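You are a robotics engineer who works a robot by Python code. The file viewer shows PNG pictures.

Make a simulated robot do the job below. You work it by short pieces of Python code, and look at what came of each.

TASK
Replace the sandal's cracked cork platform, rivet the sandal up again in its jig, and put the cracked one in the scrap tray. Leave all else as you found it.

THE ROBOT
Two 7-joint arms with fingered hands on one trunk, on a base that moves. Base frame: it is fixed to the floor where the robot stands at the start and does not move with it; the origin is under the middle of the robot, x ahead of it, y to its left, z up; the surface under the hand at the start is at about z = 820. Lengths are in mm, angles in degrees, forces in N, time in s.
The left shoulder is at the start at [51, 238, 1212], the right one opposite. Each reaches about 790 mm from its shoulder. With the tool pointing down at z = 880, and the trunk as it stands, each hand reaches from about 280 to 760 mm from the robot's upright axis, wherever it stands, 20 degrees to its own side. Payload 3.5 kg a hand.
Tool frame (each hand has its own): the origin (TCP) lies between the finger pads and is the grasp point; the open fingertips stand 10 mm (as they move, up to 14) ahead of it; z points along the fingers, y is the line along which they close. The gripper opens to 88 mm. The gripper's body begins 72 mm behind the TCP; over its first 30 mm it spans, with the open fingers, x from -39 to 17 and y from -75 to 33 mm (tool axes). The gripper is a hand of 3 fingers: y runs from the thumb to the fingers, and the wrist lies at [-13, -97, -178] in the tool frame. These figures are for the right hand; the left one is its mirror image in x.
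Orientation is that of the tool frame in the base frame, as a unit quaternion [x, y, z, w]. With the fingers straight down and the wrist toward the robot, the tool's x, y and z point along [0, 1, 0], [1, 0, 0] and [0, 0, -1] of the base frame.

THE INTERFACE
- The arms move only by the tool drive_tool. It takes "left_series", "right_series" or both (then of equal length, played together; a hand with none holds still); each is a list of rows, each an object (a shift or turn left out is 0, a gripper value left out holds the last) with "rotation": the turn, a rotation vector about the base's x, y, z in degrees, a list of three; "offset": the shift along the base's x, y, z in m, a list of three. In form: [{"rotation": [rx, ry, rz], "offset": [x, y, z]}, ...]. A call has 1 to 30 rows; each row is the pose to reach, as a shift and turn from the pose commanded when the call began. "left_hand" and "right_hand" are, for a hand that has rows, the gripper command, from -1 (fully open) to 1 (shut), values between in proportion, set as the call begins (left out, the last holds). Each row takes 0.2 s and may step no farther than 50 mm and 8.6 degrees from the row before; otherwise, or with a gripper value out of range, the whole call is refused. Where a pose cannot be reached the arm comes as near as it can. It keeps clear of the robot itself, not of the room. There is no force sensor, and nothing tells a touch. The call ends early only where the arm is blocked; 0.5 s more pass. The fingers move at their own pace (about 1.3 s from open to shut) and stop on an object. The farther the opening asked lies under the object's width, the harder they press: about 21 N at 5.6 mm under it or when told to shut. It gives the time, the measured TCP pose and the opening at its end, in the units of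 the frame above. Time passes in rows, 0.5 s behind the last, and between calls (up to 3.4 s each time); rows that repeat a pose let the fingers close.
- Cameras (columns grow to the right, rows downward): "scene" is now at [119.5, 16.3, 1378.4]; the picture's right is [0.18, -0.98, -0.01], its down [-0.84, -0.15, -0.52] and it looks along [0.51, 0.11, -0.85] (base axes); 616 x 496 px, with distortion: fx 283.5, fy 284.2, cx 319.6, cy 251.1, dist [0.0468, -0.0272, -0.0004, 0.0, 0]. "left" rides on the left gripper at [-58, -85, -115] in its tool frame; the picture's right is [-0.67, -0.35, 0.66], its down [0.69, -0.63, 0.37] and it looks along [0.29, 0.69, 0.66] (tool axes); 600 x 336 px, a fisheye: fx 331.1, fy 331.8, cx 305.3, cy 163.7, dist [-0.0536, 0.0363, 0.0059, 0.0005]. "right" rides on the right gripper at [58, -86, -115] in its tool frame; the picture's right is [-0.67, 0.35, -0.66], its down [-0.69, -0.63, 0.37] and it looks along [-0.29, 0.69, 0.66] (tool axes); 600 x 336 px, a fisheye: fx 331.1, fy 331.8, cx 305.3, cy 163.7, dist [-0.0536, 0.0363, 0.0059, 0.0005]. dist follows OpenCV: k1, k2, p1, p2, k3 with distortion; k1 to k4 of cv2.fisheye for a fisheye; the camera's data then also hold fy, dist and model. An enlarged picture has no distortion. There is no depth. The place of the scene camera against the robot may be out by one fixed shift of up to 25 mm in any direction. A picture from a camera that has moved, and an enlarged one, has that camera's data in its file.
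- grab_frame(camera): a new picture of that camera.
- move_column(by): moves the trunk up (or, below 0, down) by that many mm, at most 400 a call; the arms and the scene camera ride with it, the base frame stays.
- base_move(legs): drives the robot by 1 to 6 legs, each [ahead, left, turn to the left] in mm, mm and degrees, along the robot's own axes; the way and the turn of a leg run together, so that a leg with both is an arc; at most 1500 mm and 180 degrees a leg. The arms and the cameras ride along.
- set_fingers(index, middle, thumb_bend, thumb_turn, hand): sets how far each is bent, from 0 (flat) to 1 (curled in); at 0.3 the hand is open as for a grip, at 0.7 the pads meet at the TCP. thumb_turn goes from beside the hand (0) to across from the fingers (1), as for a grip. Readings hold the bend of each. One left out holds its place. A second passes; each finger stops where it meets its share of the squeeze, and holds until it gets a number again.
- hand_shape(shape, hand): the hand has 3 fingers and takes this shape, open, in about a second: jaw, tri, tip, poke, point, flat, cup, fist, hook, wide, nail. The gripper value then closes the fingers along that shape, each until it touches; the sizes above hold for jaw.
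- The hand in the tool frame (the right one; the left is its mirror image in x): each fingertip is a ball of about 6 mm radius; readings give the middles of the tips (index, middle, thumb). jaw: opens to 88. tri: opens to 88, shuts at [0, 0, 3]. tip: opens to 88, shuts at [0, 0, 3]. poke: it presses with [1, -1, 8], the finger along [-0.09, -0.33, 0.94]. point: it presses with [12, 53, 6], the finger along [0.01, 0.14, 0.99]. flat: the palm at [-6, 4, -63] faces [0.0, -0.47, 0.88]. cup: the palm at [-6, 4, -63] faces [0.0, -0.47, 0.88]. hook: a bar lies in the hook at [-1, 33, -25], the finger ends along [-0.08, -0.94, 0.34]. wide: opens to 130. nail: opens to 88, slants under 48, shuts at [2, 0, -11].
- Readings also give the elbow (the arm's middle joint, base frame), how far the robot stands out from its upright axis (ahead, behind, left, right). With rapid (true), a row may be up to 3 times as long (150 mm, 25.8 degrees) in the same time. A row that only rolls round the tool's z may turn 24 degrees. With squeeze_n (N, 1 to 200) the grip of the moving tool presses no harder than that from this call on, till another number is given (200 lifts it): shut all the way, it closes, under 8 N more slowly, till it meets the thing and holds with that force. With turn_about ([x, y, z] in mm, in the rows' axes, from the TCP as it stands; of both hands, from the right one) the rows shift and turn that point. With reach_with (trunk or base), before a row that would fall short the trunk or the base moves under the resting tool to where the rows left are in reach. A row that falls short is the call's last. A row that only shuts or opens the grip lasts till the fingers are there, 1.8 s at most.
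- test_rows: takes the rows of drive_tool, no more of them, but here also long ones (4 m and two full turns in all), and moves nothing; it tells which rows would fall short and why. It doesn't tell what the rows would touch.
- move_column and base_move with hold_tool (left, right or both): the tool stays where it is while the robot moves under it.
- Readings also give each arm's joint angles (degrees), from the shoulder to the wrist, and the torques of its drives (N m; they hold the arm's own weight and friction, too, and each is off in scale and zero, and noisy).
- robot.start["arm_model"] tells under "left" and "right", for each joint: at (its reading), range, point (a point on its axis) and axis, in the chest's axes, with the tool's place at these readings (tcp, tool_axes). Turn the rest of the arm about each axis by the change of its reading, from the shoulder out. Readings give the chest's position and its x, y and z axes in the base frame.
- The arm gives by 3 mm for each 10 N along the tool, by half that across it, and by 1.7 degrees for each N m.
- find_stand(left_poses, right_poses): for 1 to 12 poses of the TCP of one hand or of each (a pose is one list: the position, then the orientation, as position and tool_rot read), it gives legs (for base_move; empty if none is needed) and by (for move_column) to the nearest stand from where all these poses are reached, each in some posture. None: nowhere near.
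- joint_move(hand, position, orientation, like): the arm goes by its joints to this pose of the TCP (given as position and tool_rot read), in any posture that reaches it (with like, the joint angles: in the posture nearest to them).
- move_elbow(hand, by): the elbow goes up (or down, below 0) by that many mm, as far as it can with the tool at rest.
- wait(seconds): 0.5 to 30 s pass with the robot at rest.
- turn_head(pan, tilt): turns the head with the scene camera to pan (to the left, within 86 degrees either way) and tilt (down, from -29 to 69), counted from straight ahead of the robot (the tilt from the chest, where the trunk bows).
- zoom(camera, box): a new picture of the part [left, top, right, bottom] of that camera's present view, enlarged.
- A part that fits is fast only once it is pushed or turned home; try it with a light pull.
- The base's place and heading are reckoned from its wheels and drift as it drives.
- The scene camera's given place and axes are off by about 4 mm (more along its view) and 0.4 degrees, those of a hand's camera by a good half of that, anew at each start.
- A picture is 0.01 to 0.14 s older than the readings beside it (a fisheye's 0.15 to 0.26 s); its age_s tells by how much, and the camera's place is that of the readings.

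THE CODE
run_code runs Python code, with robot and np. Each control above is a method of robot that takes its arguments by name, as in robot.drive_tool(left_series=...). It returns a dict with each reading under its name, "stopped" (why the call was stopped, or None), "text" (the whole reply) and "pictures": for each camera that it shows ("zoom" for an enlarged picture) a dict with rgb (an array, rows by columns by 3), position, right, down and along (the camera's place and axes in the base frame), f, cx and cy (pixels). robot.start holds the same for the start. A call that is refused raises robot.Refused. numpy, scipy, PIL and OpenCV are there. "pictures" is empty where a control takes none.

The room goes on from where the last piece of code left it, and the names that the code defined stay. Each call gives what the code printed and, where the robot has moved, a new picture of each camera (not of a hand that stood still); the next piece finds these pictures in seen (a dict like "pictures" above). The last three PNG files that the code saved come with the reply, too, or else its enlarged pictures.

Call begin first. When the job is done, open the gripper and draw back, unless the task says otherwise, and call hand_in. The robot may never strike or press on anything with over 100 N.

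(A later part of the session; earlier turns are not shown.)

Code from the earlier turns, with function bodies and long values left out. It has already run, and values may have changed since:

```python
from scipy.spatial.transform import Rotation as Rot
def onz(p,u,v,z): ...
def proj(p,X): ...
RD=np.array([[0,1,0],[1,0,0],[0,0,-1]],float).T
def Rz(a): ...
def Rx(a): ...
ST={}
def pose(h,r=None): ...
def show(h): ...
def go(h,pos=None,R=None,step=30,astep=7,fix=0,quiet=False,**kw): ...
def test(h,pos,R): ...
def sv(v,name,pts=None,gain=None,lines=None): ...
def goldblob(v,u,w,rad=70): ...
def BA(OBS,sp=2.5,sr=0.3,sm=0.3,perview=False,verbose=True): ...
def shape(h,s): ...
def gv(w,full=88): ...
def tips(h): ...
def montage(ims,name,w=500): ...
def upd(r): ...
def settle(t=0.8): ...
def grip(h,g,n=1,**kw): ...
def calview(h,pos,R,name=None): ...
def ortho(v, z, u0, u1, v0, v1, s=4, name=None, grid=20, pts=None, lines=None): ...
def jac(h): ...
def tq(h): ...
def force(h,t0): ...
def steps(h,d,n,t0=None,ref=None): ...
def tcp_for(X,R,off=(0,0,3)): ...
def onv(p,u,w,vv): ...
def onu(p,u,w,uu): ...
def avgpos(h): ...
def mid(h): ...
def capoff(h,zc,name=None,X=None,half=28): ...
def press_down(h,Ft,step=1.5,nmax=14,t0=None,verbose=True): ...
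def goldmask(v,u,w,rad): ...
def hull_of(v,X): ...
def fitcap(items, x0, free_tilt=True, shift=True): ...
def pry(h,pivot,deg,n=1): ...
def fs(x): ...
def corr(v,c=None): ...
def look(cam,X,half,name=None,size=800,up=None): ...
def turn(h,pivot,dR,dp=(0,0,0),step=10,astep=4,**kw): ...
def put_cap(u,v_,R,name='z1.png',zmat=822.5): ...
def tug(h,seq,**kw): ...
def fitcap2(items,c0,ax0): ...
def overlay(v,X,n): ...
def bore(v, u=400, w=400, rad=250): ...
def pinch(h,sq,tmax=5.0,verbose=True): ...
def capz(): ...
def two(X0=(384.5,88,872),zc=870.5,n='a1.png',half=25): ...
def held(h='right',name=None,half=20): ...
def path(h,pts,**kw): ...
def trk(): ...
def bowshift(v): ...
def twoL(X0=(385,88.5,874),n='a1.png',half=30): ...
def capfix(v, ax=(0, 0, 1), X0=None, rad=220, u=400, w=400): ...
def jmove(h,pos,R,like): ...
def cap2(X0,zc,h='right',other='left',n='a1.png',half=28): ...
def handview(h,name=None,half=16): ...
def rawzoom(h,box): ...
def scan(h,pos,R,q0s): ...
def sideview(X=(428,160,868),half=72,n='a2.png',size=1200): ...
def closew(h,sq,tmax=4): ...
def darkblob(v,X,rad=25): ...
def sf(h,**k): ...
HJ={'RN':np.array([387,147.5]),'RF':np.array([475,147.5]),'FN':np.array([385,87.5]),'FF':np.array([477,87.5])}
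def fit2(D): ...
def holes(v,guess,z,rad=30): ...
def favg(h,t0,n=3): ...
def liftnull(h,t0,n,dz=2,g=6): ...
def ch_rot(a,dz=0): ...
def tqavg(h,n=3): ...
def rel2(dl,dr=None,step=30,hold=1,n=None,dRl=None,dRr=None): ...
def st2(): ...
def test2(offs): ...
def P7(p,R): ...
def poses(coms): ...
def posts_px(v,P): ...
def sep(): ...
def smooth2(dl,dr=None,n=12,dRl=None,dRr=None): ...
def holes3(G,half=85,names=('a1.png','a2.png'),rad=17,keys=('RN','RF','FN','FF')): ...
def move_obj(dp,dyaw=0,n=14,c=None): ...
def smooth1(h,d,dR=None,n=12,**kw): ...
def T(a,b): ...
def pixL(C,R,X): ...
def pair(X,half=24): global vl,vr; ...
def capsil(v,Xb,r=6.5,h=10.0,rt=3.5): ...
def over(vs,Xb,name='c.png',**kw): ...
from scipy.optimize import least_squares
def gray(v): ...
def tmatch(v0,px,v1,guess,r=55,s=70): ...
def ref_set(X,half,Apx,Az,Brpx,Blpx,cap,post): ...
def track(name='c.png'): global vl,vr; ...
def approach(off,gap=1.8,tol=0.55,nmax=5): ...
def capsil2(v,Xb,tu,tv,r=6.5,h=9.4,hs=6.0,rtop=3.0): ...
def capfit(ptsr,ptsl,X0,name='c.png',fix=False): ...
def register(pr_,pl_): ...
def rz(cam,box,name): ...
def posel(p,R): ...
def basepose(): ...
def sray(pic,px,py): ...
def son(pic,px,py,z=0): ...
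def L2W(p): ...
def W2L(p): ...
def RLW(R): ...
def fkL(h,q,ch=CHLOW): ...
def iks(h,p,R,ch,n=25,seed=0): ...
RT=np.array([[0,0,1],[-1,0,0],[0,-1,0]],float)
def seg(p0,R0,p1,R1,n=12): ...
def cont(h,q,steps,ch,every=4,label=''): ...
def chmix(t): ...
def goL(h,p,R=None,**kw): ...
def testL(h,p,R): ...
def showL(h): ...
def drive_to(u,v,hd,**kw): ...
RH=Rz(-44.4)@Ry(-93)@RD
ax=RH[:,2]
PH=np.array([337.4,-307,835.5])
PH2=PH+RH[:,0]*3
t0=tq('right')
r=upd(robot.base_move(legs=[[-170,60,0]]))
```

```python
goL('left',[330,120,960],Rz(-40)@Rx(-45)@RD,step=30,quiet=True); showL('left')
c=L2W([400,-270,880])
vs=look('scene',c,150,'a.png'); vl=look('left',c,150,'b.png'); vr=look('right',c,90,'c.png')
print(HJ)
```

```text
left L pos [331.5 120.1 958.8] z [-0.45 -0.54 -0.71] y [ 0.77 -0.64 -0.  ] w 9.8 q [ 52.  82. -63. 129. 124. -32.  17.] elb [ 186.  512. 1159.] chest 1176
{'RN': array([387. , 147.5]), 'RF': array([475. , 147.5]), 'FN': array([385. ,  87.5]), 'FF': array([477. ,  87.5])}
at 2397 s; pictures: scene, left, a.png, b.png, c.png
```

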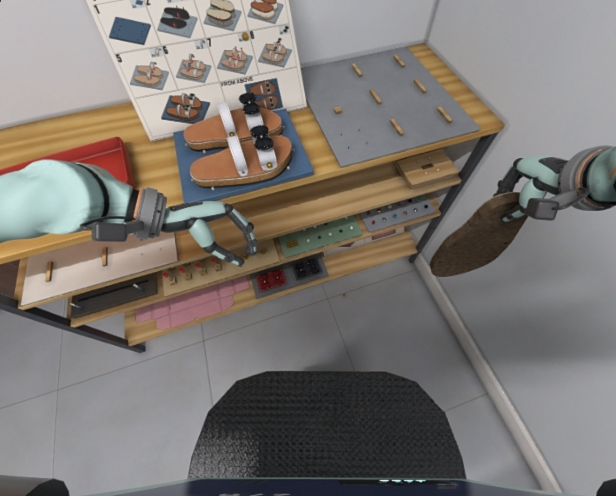

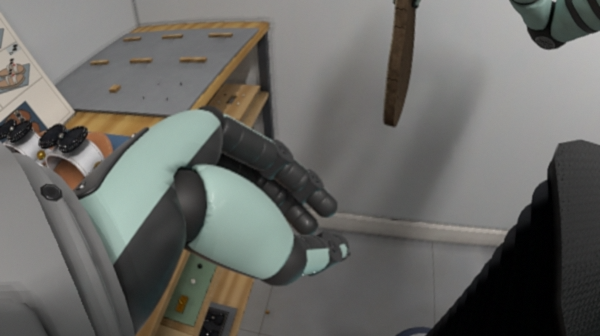

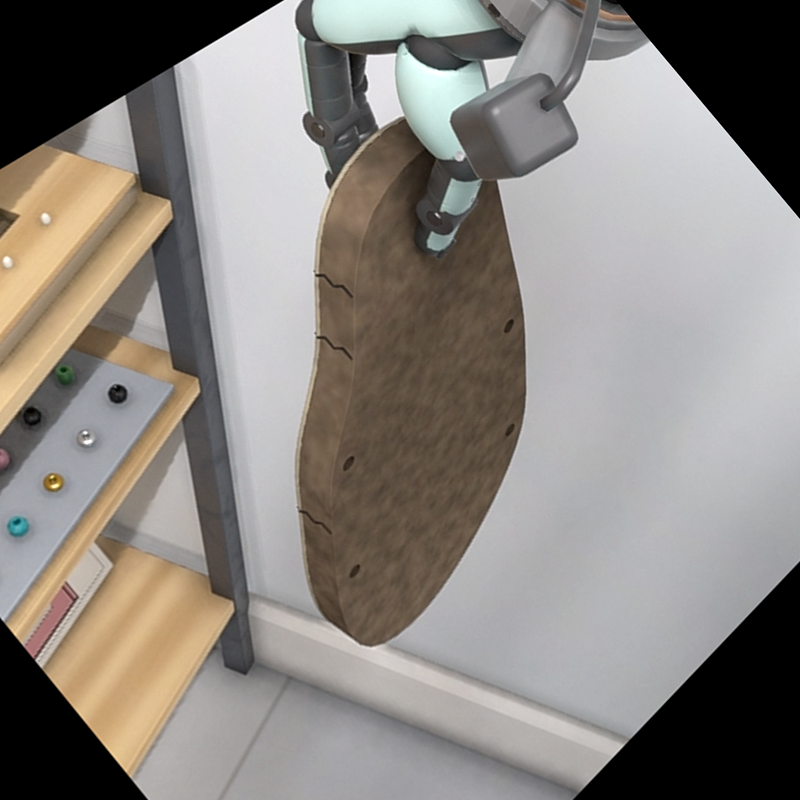

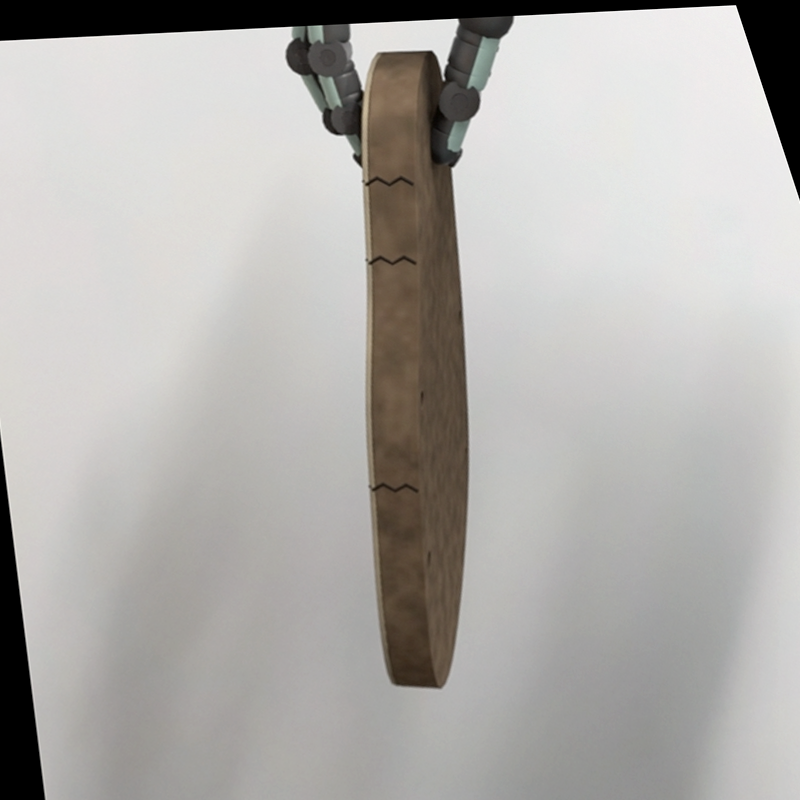

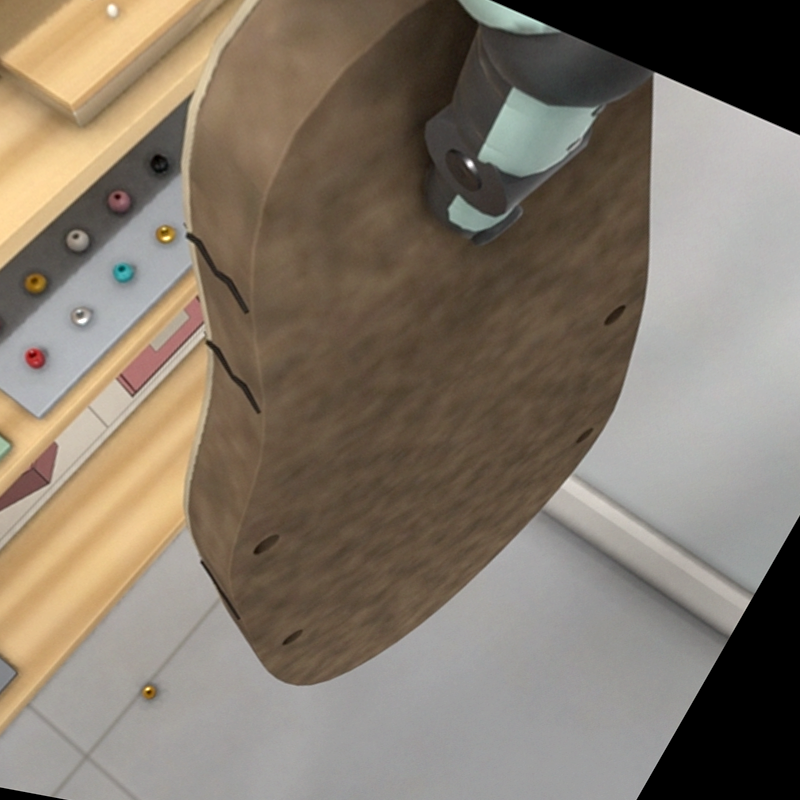

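```python
PHO=dict(RN=(389.8,-339.9),RF=(477.9,-339.1),FN=(388.2,-399.9),FF=(480.3,-399.1))
POUT=np.array([(457.2,-239.7),(441.9,-231.3),(424.4,-230.5),(409.6,-238.3),(400.6,-252.1),(395.4,-270.4),(390.3,-294),(384,-322),(378.2,-368.4),(381,-400),(390.7,-424.6),(403,-441),(417.9,-452.9),(434,-461),(449.9,-464.9),(463,-463),(474.6,-455.2),(482,-444),(485.3,-431.7),(488,-400),(488,-365),(484.7,-335.8),(476.3,-313.1),(470.2,-292.6),(467.5,-266.1),(464.3,-248.7)])
P0=np.array([433,-262,9.5])
def platfit(obs):
    p,R=pose('right')
    Rn=np.array([[1,0,0],[0,0,1],[0,-1,0]],float)  # platform axes in the tool frame
    def X(x,q): return p+R@(Rot.from_rotvec(np.radians(x[3:])).as_matrix()@Rn@(np.array(q)-P0)+x[:3])
    def res(x): return np.concatenate([proj(v,X(x,[*PHO[k],0]))[0]-np.array(q) for v,d in obs for k,q in d.items()])
    s=least_squares(res,np.zeros(6)); x=s.x
    Rp=Rot.from_rotvec(np.radians(x[3:])).as_matrix()@Rn
    print('platform in tool',x.round(1),'rms px',np.sqrt(np.mean(s.fun**2)).round(1))
    return Rp,x[:3]
PL=platfit([(vr,dict(RF=(266,544),FF=(292,637),RN=(615,315),FN=(584,436))),(vl,dict(RF=(422,397),FF=(429,558),RN=(460,316),FN=(466,450)))])
def platpts(p=None,R=None,z=(0,19)):
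    if p is None: p,R=pose('right')
    return [np.array([p+R@(PL[0]@(np.array([a,b,zz])-P0)+PL[1]) for a,b in POUT]) for zz in z]
pb,pt=platpts(np.zeros(3),np.eye(3)); i=np.argmax(pb[:,2]); print('toe in tool',pb[i].round(1),pt[i].round(1))
sv(vl,'a.png',pts=np.vstack(platpts())); sv(vr,'b.png',pts=np.vstack(platpts()))
print('cap',onz(vr,149,691,9))
VREF=vr
```

```text
platform in tool [-1.6 -2.6  4.1  3.2  0.1 -2.1] rms px 2.1
toe in tool [ 15.  -24.  206.1] [ 15.7  -5.1 207.2]
cap [ 318.5  -136.63    9.  ]
at 2397 s; pictures: a.png, b.png
```

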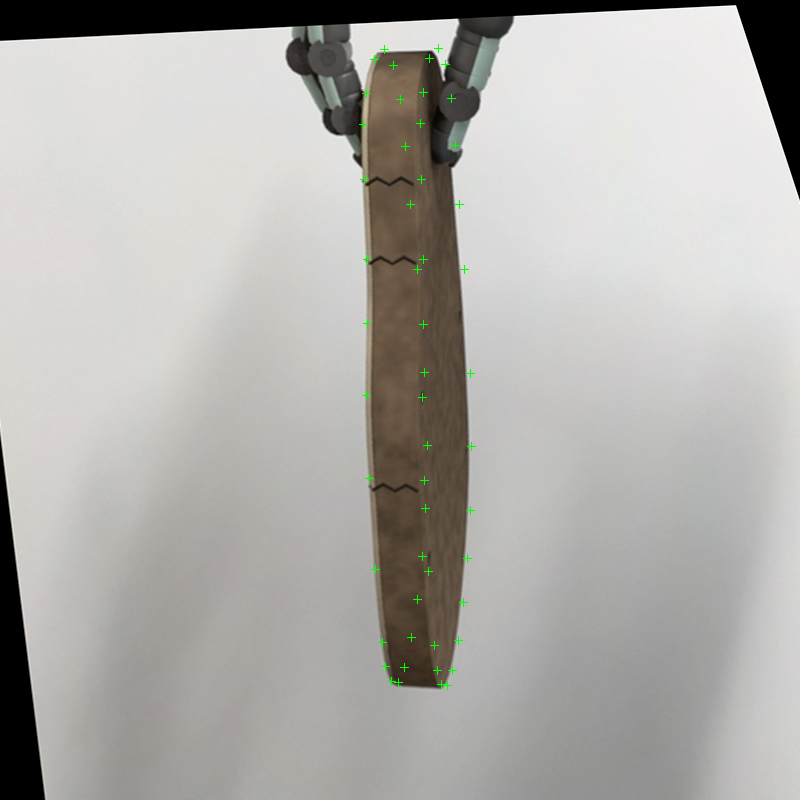

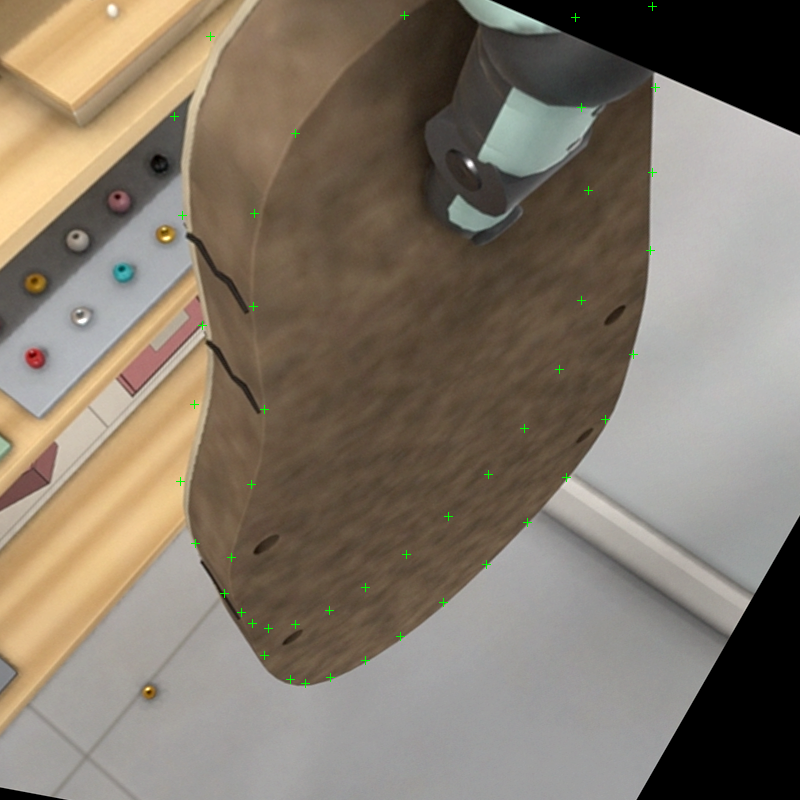

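```python
goL('right',[290,-400,880],RD,step=20,quiet=True); showL('right')
goL('left',[430,280,1000],Rz(-70)@RD,step=30,quiet=True); showL('left')
r=upd(robot.base_move(legs=[[0,0,19.6]])); print(basepose())
drive_to(-200,420,0); drive_to(-40,420,0)
grip('left',gv(40),n=2)
RK=Rz(-83)@RD
go('left',[507,675,940],RK,step=25)
upd(robot.turn_head(pan=12,tilt=50))
vl=look('left',[507,660,850],100,'a.png')
vs=look('scene',[523,540,840],210,'b.png')
```

```text
right L pos [ 288.8 -399.9  879.8] z [-0.01 -0.   -1.  ] y [ 1.    0.   -0.01] w 8.2 q [ -18.   27.   30.  138.   76. -103.   30.] elb [ -61. -388.  925.] chest 1175
left L pos [ 429.7  281.3 1000.9] z [-0.  0. -1.] y [ 0.34 -0.94 -0.  ] w 9.8 q [ 54.  90. -49. 112. 135. -65. -25.] elb [ 161.  519. 1206.] chest 1175
[-228.41  170.76   -0.4 ]
base None [-203.1  432.3   -0.2]
base None [-39.4 418.5   0.1]
grip 0.091 w 38.8 [0.52, 0.52, 0.53, 1.0] [[-4.9, 26.3, 2.9], [8.7, 26.1, 2.6], [-0.2, -26.5, 2.3]] [393.6 699.7 999.5]
left pos [507.5 674.8 940. ] rot [ -0.1   0.2 -82.9] w 38.8 elbow [ 237.  867. 1132.] q [63.5, 61.6, -52.9, 75.5, 137.4, -83.8, -39.9] chestz 1175.9 stopped None
at 2414 s; pictures: scene, right, left, a.png, b.png
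```

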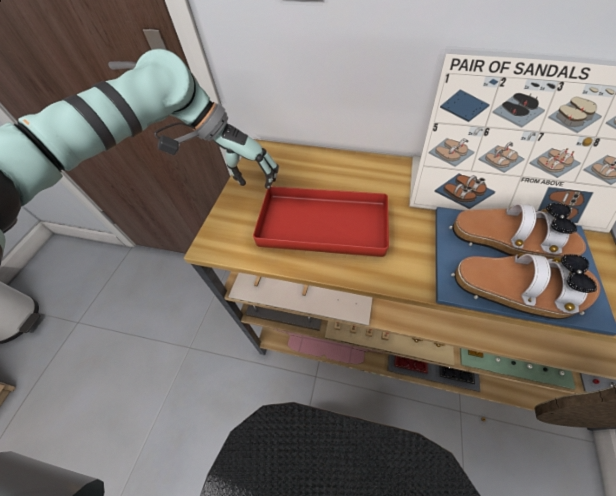

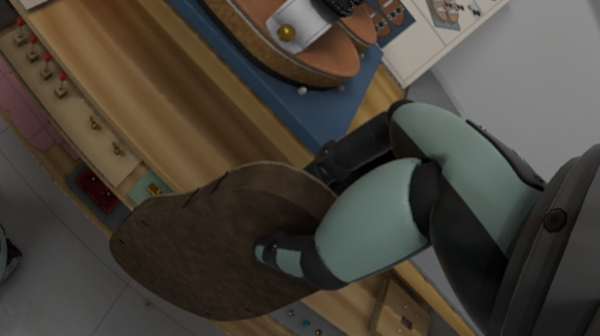

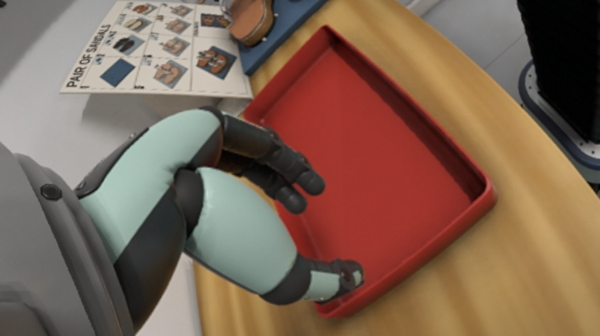

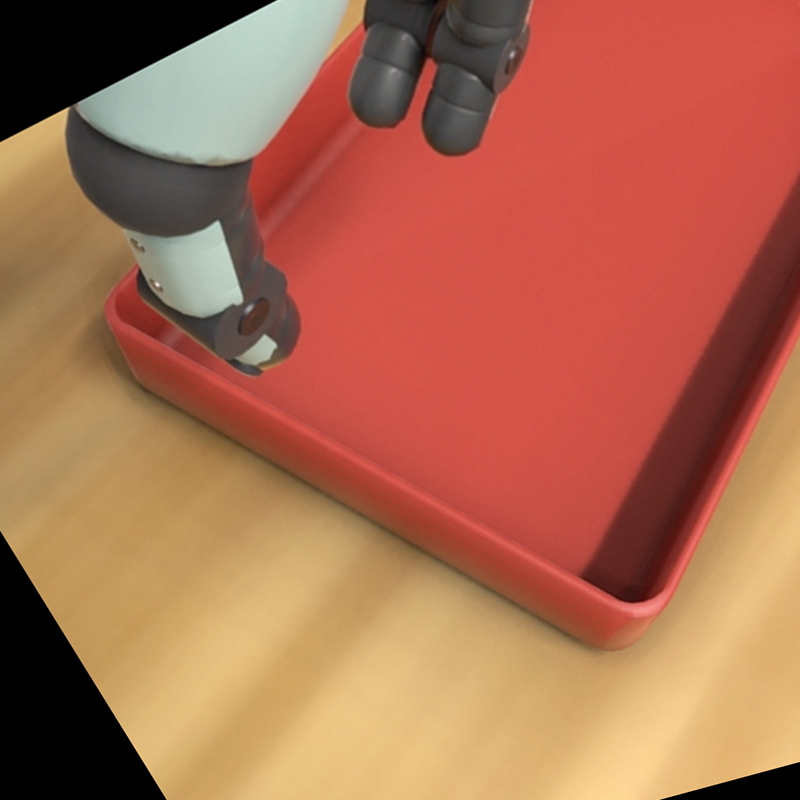

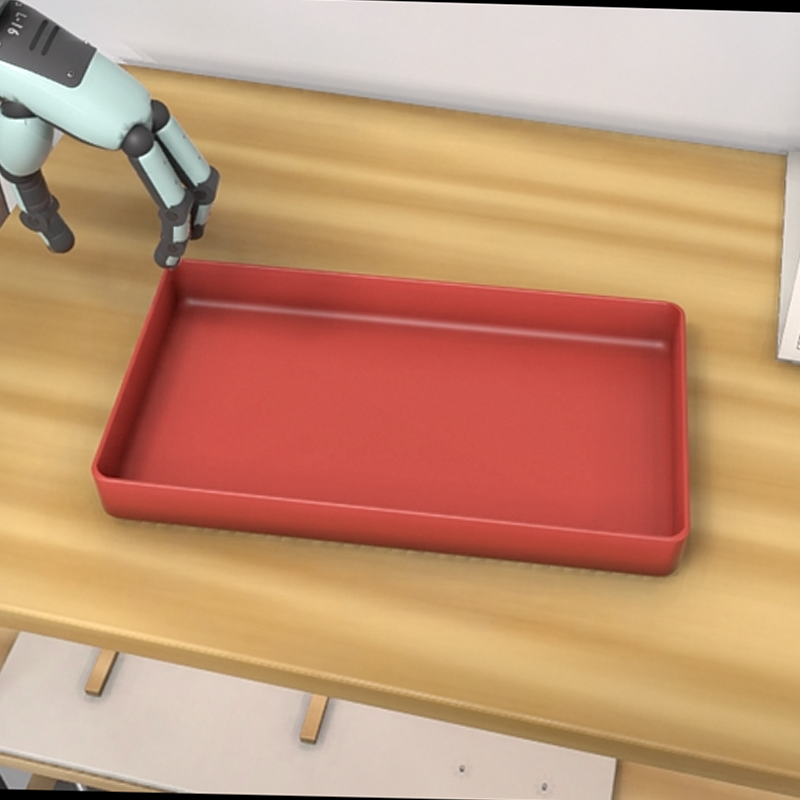

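```python
a=onz(vl,180,360,855); b=onz(vl,580,588,855); print(a,b,np.degrees(np.arctan2(*(a-b)[[1,0]])))
c1=onz(vl,655,608,855); c2=onz(vl,111,305,855); print('corners',c1,c2,(c1+c2)/2)
print('near wall',onz(vl,700,503,855),onz(vl,790,315,855))
print([onz(vs,*q,855).round(1) for q in ((97,472),(170,262),(682,307),(684,539))])
print('bench edge',onz(vs,20,610,820),onz(vs,780,775,820),onz(vl,800,60,820))
```

```text
[556.06 686.01 855.  ] [445.19 676.21 855.  ] 5.0523254197155
corners [429.8  670.27 855.  ] [581.86 684.54 855.  ] [505.83 677.4  855.  ]
near wall [433.73 642.54 855.  ] [440.09 582.58 855.  ]
[array([433.1, 670.2, 855. ]), array([581.5, 685.6, 855. ]), array([608.7, 402. , 855. ]), array([456.2, 389.4, 855. ])]
bench edge [370.86 691.43 820.  ] [366.61 335.29 820.  ] [485.75 451.28 820.  ]
at 2414 s; pictures: none, as the robot has not moved
```

```python
RK=Rz(-85)@RD
go('left',[505.8,681.5,875],RK,step=15,quiet=True)
go('left',[505.8,681.5,837],RK,step=8)
vl=look('left',[506,681,845],50,'a.png')
closew('left',200)
vl=look('left',[506,681,845],50,'b.png')
show('left')
```

```text
left pos [505.8 682.3 837.6] rot [  0.   -0.2 -84.9] w 38.8 elbow [ 236.  843. 1080.] q [55.9, 53.3, -53.4, 64.7, 132.6, -78.5, -54.6] chestz 1175.1 stopped None
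close [0.5, 0.2] [[-6.6, 4.8, 3.1], [8.1, 5.3, 3.0], [0.1, -5.1, 2.1]]
left pos [505.9 682.5 837.6] rot [  0.1  -0.2 -84.9] w 0.2 elbow [ 236.  843. 1080.] q [55.9, 53.3, -53.4, 64.7, 132.6, -78.5, -54.6] chestz 1175.1 stopped None
at 2420 s; pictures: scene, left, a.png, b.png
```

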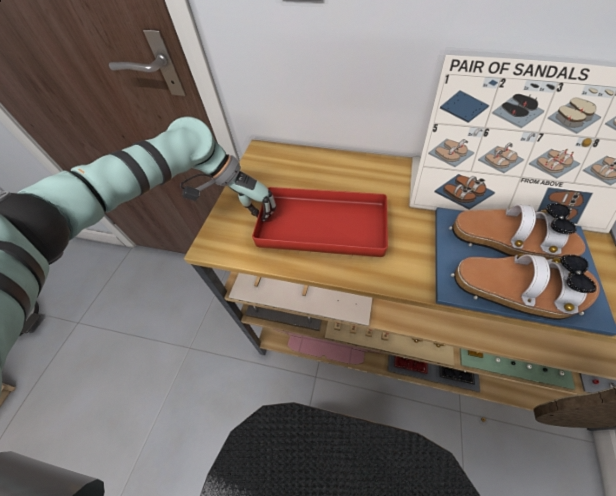

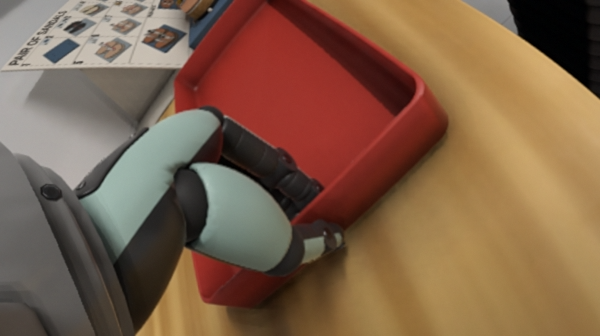

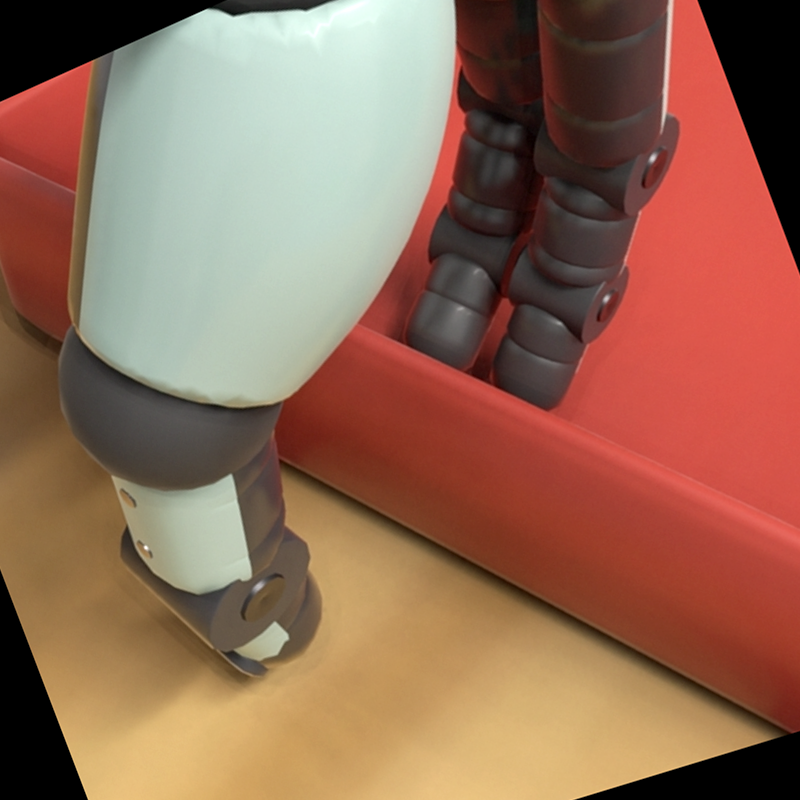

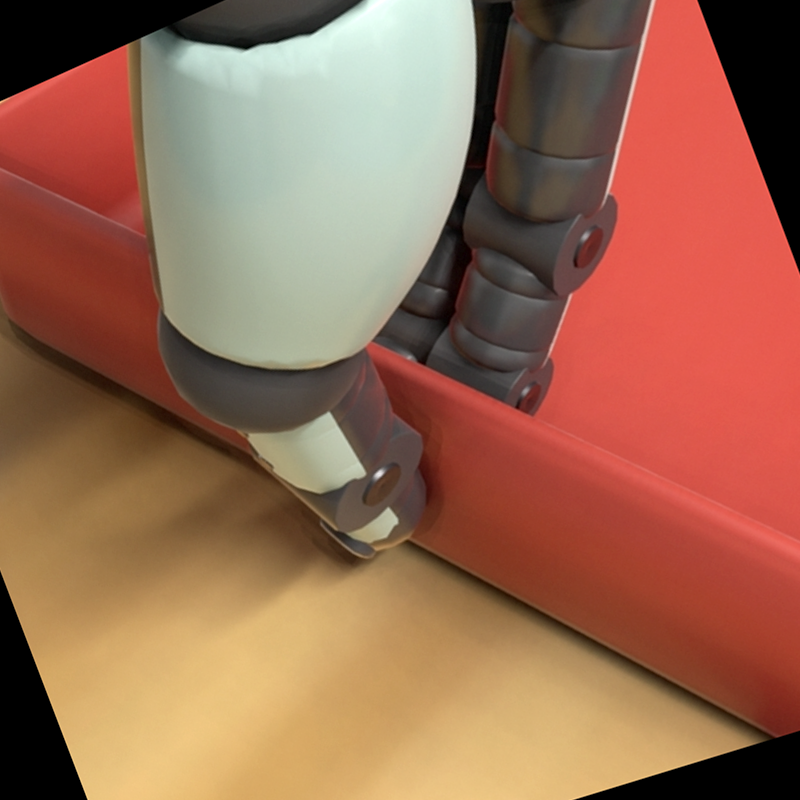

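```python
import datetime, inspect
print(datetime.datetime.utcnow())
print(basepose())
show()
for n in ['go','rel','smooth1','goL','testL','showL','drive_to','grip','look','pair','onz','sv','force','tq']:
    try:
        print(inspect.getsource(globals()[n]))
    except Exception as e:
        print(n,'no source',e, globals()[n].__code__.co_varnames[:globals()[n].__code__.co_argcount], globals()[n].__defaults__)
```

```text
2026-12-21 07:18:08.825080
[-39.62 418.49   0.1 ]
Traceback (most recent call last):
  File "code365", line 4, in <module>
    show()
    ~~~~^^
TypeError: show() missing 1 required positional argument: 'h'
at 2420 s; pictures: none, as the robot has not moved
```

```python
show('left');show('right')
showL('left');showL('right')
from PIL import Image
for c in ['scene','left','right']:
    r=robot.grab_frame(camera=c)
    Image.fromarray(r['pictures'][c]['rgb']).save(f'/tmp/now_{c}.png')
```

```text
left pos [505.9 682.5 837.6] rot [  0.1  -0.2 -84.9] w 0.2 elbow [ 236.  843. 1080.] q [55.9, 53.3, -53.4, 64.7, 132.6, -78.5, -54.6] chestz 1175.1 stopped None
right pos [256.2  18.4 880.1] rot [-0.1  0.1  0.3] w 7.4 elbow [-97.  33. 926.] q [-17.7, 26.6, 30.3, 138.5, 75.5, -102.6, 30.0] chestz 1175.1 stopped None
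left L pos [546.  263.1 837.6] z [ 0. -0. -1.] y [ 0.09 -1.    0.  ] w 0.2 q [ 56.  53. -53.  65. 133. -78. -55.] elb [ 276.  424. 1080.] chest 1175
right L pos [ 295.1 -400.6  880.1] z [-0. -0. -1.] y [ 1.  0. -0.] w 7.4 q [ -18.   27.   30.  138.   76. -103.   30.] elb [ -58. -385.  926.] chest 1175
at 2420 s; pictures: now_scene.png, now_left.png, now_right.png
```

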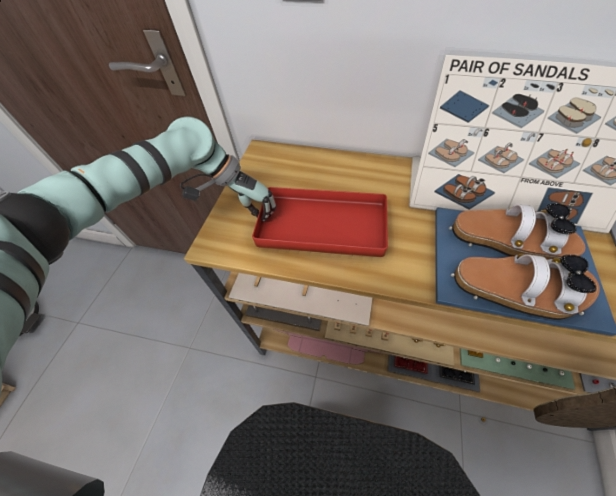

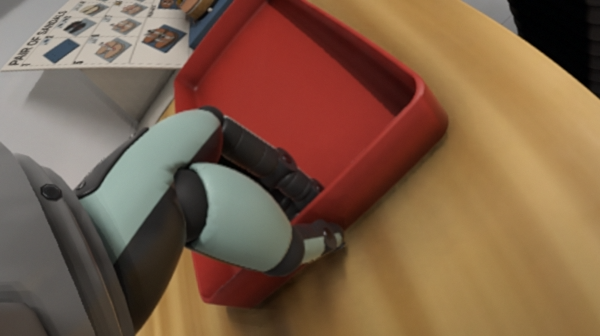

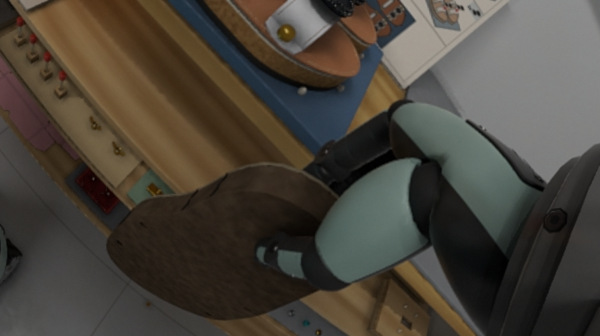

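```python
print(RD, RT if 'RT' in globals() else None)
p0,R0=pose('left')
print(p0, type(R0))
import types
print(Rx(10))
```

```text
[[ 0.  1.  0.]
 [ 1.  0.  0.]
 [ 0.  0. -1.]] [[ 0.  0.  1.]
 [-1.  0.  0.]
 [ 0. -1.  0.]]
[505.91 682.54 837.6 ] <class 'numpy.ndarray'>
[[ 1.    0.    0.  ]
 [ 0.    0.98 -0.17]
 [ 0.    0.17  0.98]]
at 2420 s; pictures: none, as the robot has not moved
```

```python
TP0,TR0=pose('left')
TP0=TP0.copy(); TR0=TR0.copy()
def traypose(th):
    t=np.radians(th)
    z=820+284*np.sin(t)+17.6*np.cos(t)
    v=TP0[1]+ (738-TP0[1])*th/90*0.0
    return np.array([TP0[0],v,z]), Rx(th)@TR0
for th in (5,15,25):
    p,R=traypose(th)
    go('left',p,R,step=10,astep=2.5)
look('left',np.array([510,660,900.]),120,'a.png')
```

```text
left pos [506.3 682.7 861. ] rot [  4.1   3.7 -84.5] w 0.2 elbow [ 238.  850. 1097.] q [59.4, 55.9, -55.8, 69.9, 128.9, -79.4, -47.0] chestz 1175.1 stopped None
left pos [505.  682.8 912.9] rot [ 12.3  10.8 -84.5] w 0.2 elbow [ 248.  855. 1135.] q [67.3, 59.5, -60.2, 77.9, 124.7, -85.0, -33.4] chestz 1175.1 stopped None
left pos [506.2 682.3 953.5] rot [ 20.1  18.3 -83.6] w 0.2 elbow [ 260.  846. 1170.] q [75.9, 59.5, -65.0, 80.7, 123.4, -93.7, -22.0] chestz 1175.1 stopped None
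at 2425 s; pictures: scene, left, a.png
```

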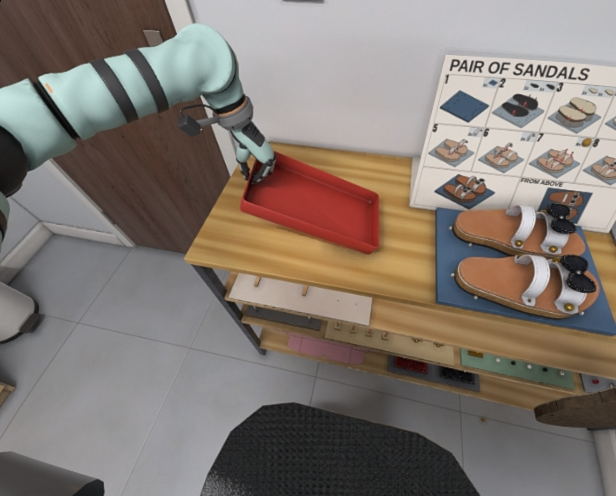

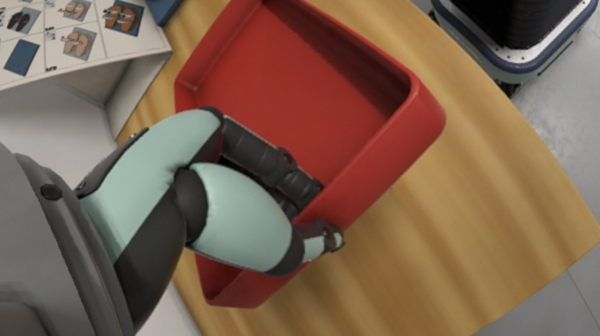

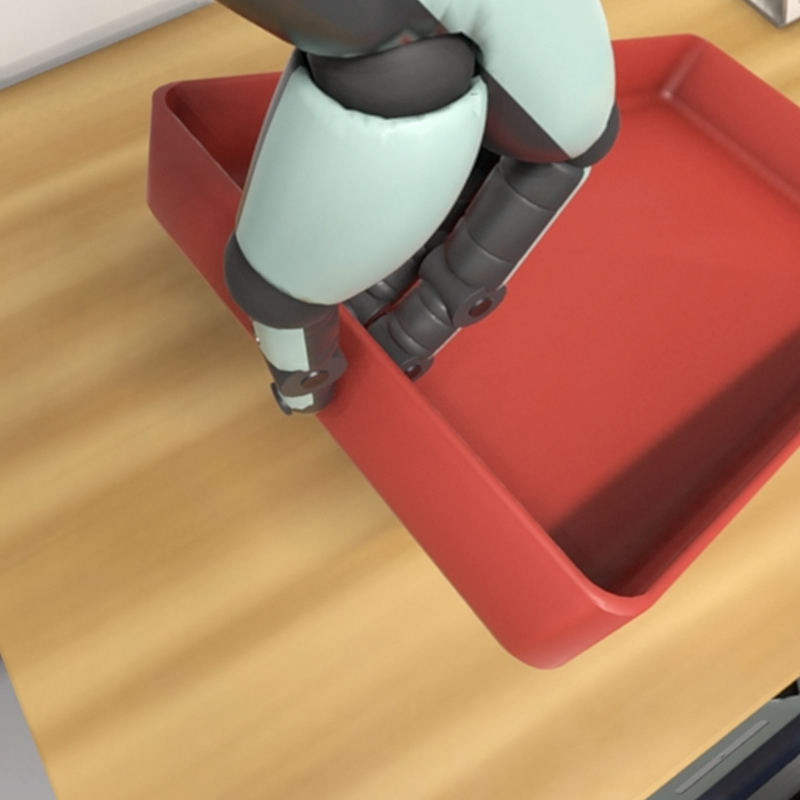

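```python
def traypose(th):
    t=np.radians(th)
    z=820+284*np.sin(t)+17.6*np.cos(t)
    k=max(0,(th-25)/65)
    return np.array([TP0[0]-10*k,TP0[1]+45*k,z]), Rz(-5*k)@Rx(th)@Rz(0)@TR0 if False else Rx(th)@Rz(-5*k)@TR0
for th in (35,45,55,65,75,90):
    p,R=traypose(th)
    print(th,p.round(),test('left',p,R))
for th in (35,45,60):
    p,R=traypose(th)
    go('left',p,R,step=10,astep=2.5)
```

```text
every row is in reach
left fingertips at the last pose, as now bent (base frame): [[732.0, 507.0, 993.0], [748.0, 502.0, 994.0], [739.0, 513.0, 1000.0]]
35 [504. 689. 997.] None
every row is in reach
left fingertips at the last pose, as now bent (base frame): [[733.0, 515.0, 1029.0], [749.0, 509.0, 1030.0], [740.0, 519.0, 1037.0]]
45 [ 503.  696. 1033.] None
every row is in reach
left fingertips at the last pose, as now bent (base frame): [[734.0, 523.0, 1059.0], [750.0, 517.0, 1059.0], [740.0, 526.0, 1068.0]]
55 [ 501.  703. 1063.] None
every row is in reach
left fingertips at the last pose, as now bent (base frame): [[736.0, 530.0, 1081.0], [752.0, 524.0, 1081.0], [741.0, 532.0, 1090.0]]
65 [ 500.  710. 1085.] None
every row is in reach
left fingertips at the last pose, as now bent (base frame): [[737.0, 538.0, 1095.0], [753.0, 532.0, 1096.0], [742.0, 538.0, 1105.0]]
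75 [ 498.  717. 1099.] None
every row is in reach
left fingertips at the last pose, as now bent (base frame): [[739.0, 550.0, 1101.0], [755.0, 544.0, 1101.0], [743.0, 547.0, 1111.0]]
90 [ 496.  728. 1104.] None
left pos [504.1 689.6 998. ] rot [ 28.7  25.9 -83. ] w 0.2 elbow [ 274.  830. 1200.] q [84.5, 59.4, -69.9, 82.1, 125.0, -104.5, -13.4] chestz 1175.1 stopped None
left pos [ 502.8  696.2 1033.5] rot [ 36.2  33.7 -81.6] w 0.0 elbow [ 279.  818. 1227.] q [91.7, 57.8, -75.3, 81.9, 127.7, -114.3, -6.4] chestz 1175.1 stopped None
left pos [ 500.8  705.9 1075.2] rot [ 47.3  45.5 -78.9] w 0.0 elbow [ 288.  790. 1260.] q [100.8, 54.2, -84.6, 80.1, 132.6, -127.4, 1.7] chestz 1176.3 stopped None
at 2429 s; pictures: scene, left
```

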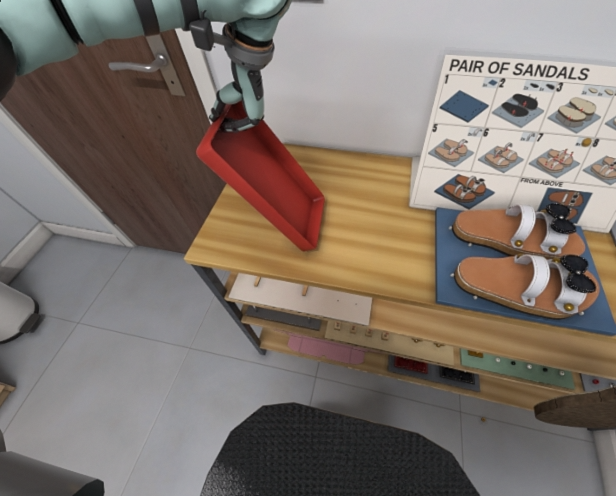

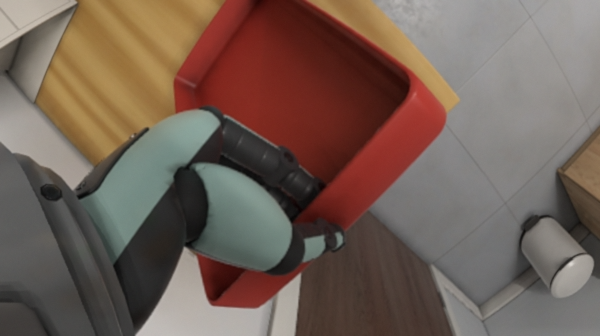

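```python
for th in (75,90):
    p,R=traypose(th)
    go('left',p,R,step=8,astep=2.5)
go('left',p+[0,0,15],R,step=5)
```

```text
left pos [ 498.8  717.4 1097.4] rot [ 58.8  57.  -74.8] w 0.0 elbow [ 294.  763. 1279.] q [106.8, 50.3, -94.7, 79.8, 135.1, -136.8, 8.0] chestz 1176.3 stopped None
left pos [ 495.9  726.7 1105.1] rot [ 69.7  68.6 -70. ] w 0.0 elbow [ 298.  739. 1289.] q [110.5, 45.4, -105.9, 79.6, 137.0, -143.5, 13.8] chestz 1176.3 stopped None
left pos [ 495.5  726.6 1117.8] rot [ 69.6  69.  -69.3] w 0.2 elbow [ 300.  732. 1305.] q [114.1, 45.0, -109.7, 79.0, 138.4, -141.0, 11.3] chestz 1175.9 stopped None
at 2434 s; pictures: scene, left
```

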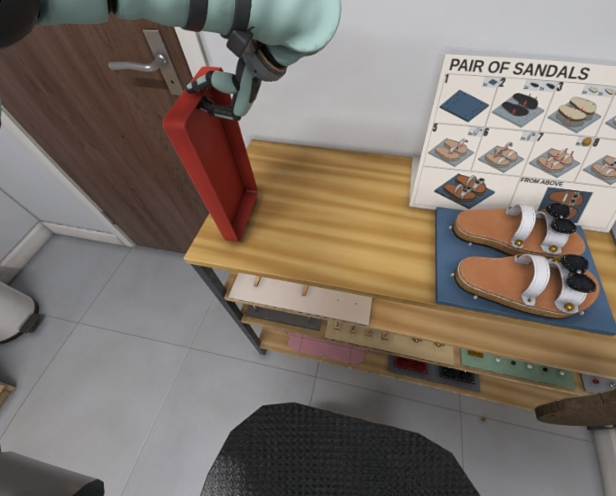

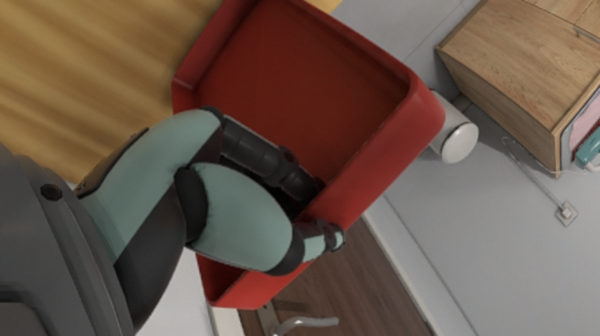

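```python
go('left',p+[0,0,25],R,step=5,quiet=True)
for yaw,vv in ((60,690),(30,640),(-10,580)):
    go('left',np.array([505,vv,1130.]),Rz(yaw)@RT,step=12,astep=4)
showL('left')
```

```text
left pos [ 505.9  689.4 1130.3] rot [ 90.7  52.8 -90.6] w 0.0 elbow [ 288.  773. 1294.] q [109.9, 52.9, -95.9, 100.9, 117.0, -136.3, -3.7] chestz 1175.7 stopped None
left pos [ 503.5  641.1 1128.9] rot [ 110.2   29.9 -110.5] w 0.1 elbow [ 275.  818. 1261.] q [98.9, 59.9, -79.8, 119.0, 95.1, -125.6, -28.2] chestz 1175.4 stopped None
left pos [ 505.2  578.8 1129.4] rot [-122.    11.2  122.3] w 0.0 elbow [ 233.  871. 1224.] q [84.8, 70.4, -65.0, 128.5, 72.6, -84.9, -79.5] chestz 1175.4 stopped None
left L pos [ 545.1  159.3 1129.4] z [ 0.98 -0.18 -0.  ] y [-0.   -0.01 -1.  ] w 0.0 q [ 85.  70. -65. 128.  73. -85. -80.] elb [ 273.  452. 1224.] chest 1175
at 2441 s; pictures: scene, left
```

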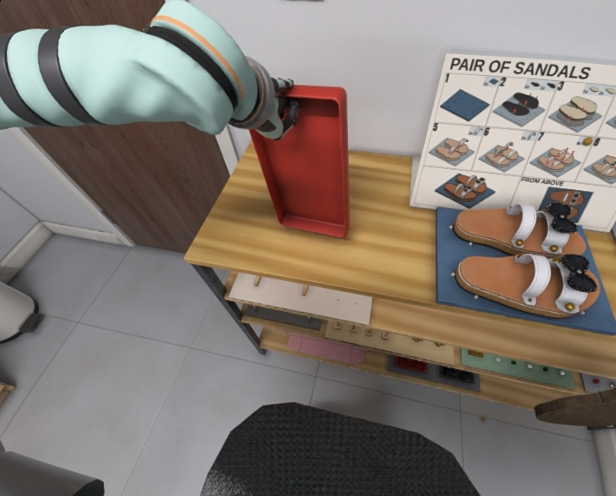

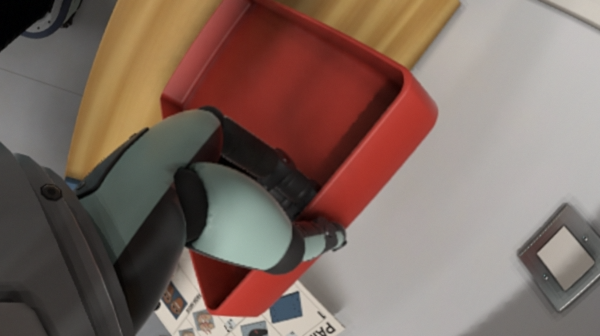

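```python
p,R=pose('left')
upv=tuple(-R[:,2])
va=look('left',p,60,'a.png')
upd(robot.wait(seconds=8))
vb=look('left',p,60,'b.png')
print(type(va), va.keys() if hasattr(va,'keys') else None)
a=va['rgb'].astype(float);b=vb['rgb'].astype(float)
print(np.abs(a-b).mean())
Image.fromarray(np.clip(np.abs(a-b)*4,0,255).astype(np.uint8)).save('/tmp/d.png')
```

```text
<class 'dict'> dict_keys(['position', 'right', 'down', 'along', 'f', 'cx', 'cy', 'cam', 'src', 'rgb', 'tool', 'raw', 'st'])
6.962255208333334
at 2451 s; pictures: scene, left, a.png, b.png, d.png
```

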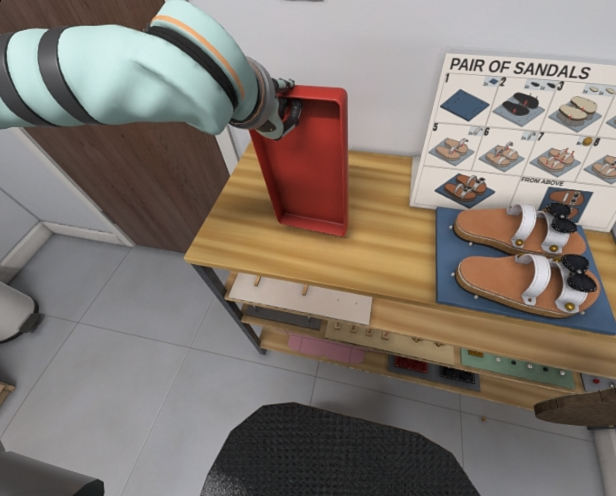

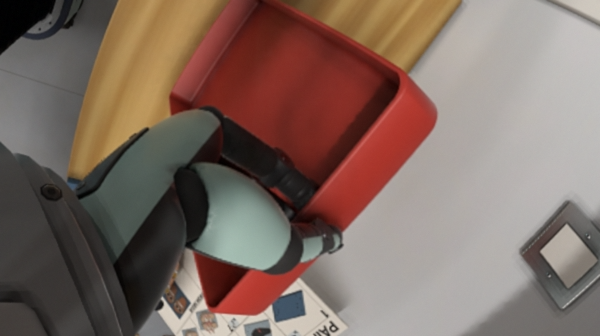

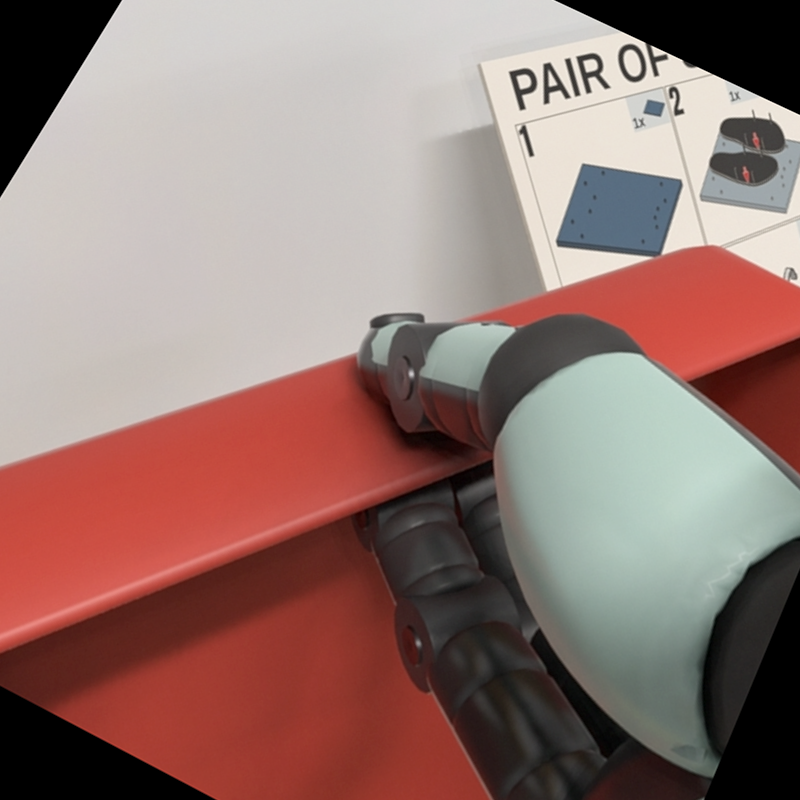

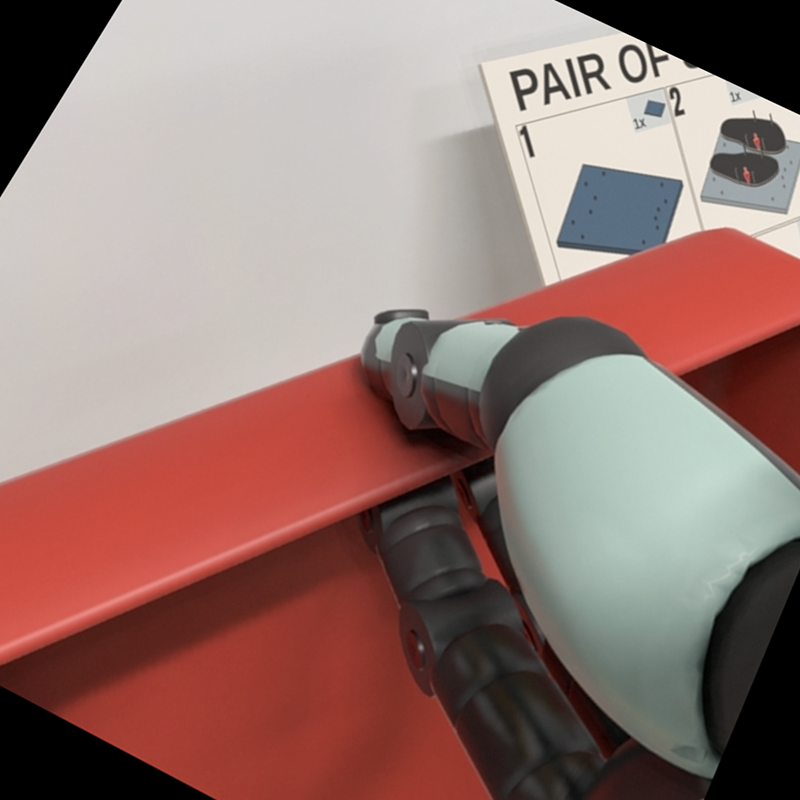

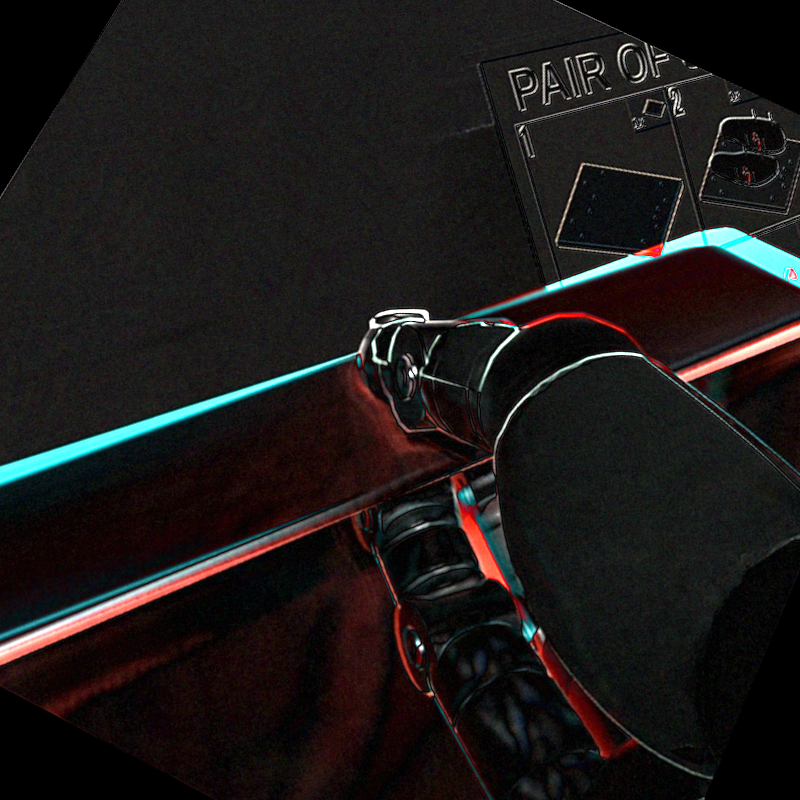

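```python
def trayedge():
    r=robot.grab_frame(camera='left'); im=r['pictures']['left']['rgb'].astype(float)
    red=(im[...,0]>1.6*im[...,1])&(im[...,0]>60)
    # rightmost red at row 112, leftmost red at row 90
    row=red[100:125].sum(0); xs=np.where(row>3)[0]
    return xs.max(), xs.min(), int(red.sum())
for i in range(8):
    r=robot.wait(seconds=1.5); upd(r)
    print(r.get('time_s',r.get('time')), trayedge(), tips('left').round(1).tolist() if i in (0,7) else '')
print([k for k in r.keys()])
```

```text
2452.3 (np.int64(435), np.int64(164), 37116) [[507.5, 580.5, 1126.1], [504.7, 569.4, 1125.5], [505.8, 576.6, 1135.2]]
2453.8 (np.int64(434), np.int64(164), 35582) 
2455.3 (np.int64(450), np.int64(181), 37305) 
2456.8 (np.int64(437), np.int64(160), 36617) 
2458.3 (np.int64(450), np.int64(175), 37770) 
2459.8 (np.int64(428), np.int64(148), 36485) 
2461.3 (np.int64(431), np.int64(155), 35813) 
2462.8 (np.int64(437), np.int64(165), 36230) [[507.1, 582.9, 1126.3], [504.4, 566.2, 1126.5], [506.9, 576.7, 1134.9]]
['stopped', 'text', 'time', 'left_position', 'left_tool_rot', 'left_gripper_width', 'left_shape', 'left_bend', 'left_fingertips', 'left_joint angles', 'left_joint torques', 'left_elbow', 'right_position', 'right_tool_rot', 'right_gripper_width', 'right_shape', 'right_bend', 'right_fingertips', 'right_joint angles', 'right_joint torques', 'right_elbow', 'trunk travel left (down, up)', 'robot x, y, heading', 'stands out', 'chest position', 'chest axes', 'head pan, tilt', 'pictures']
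at 2463 s; pictures: scene
```

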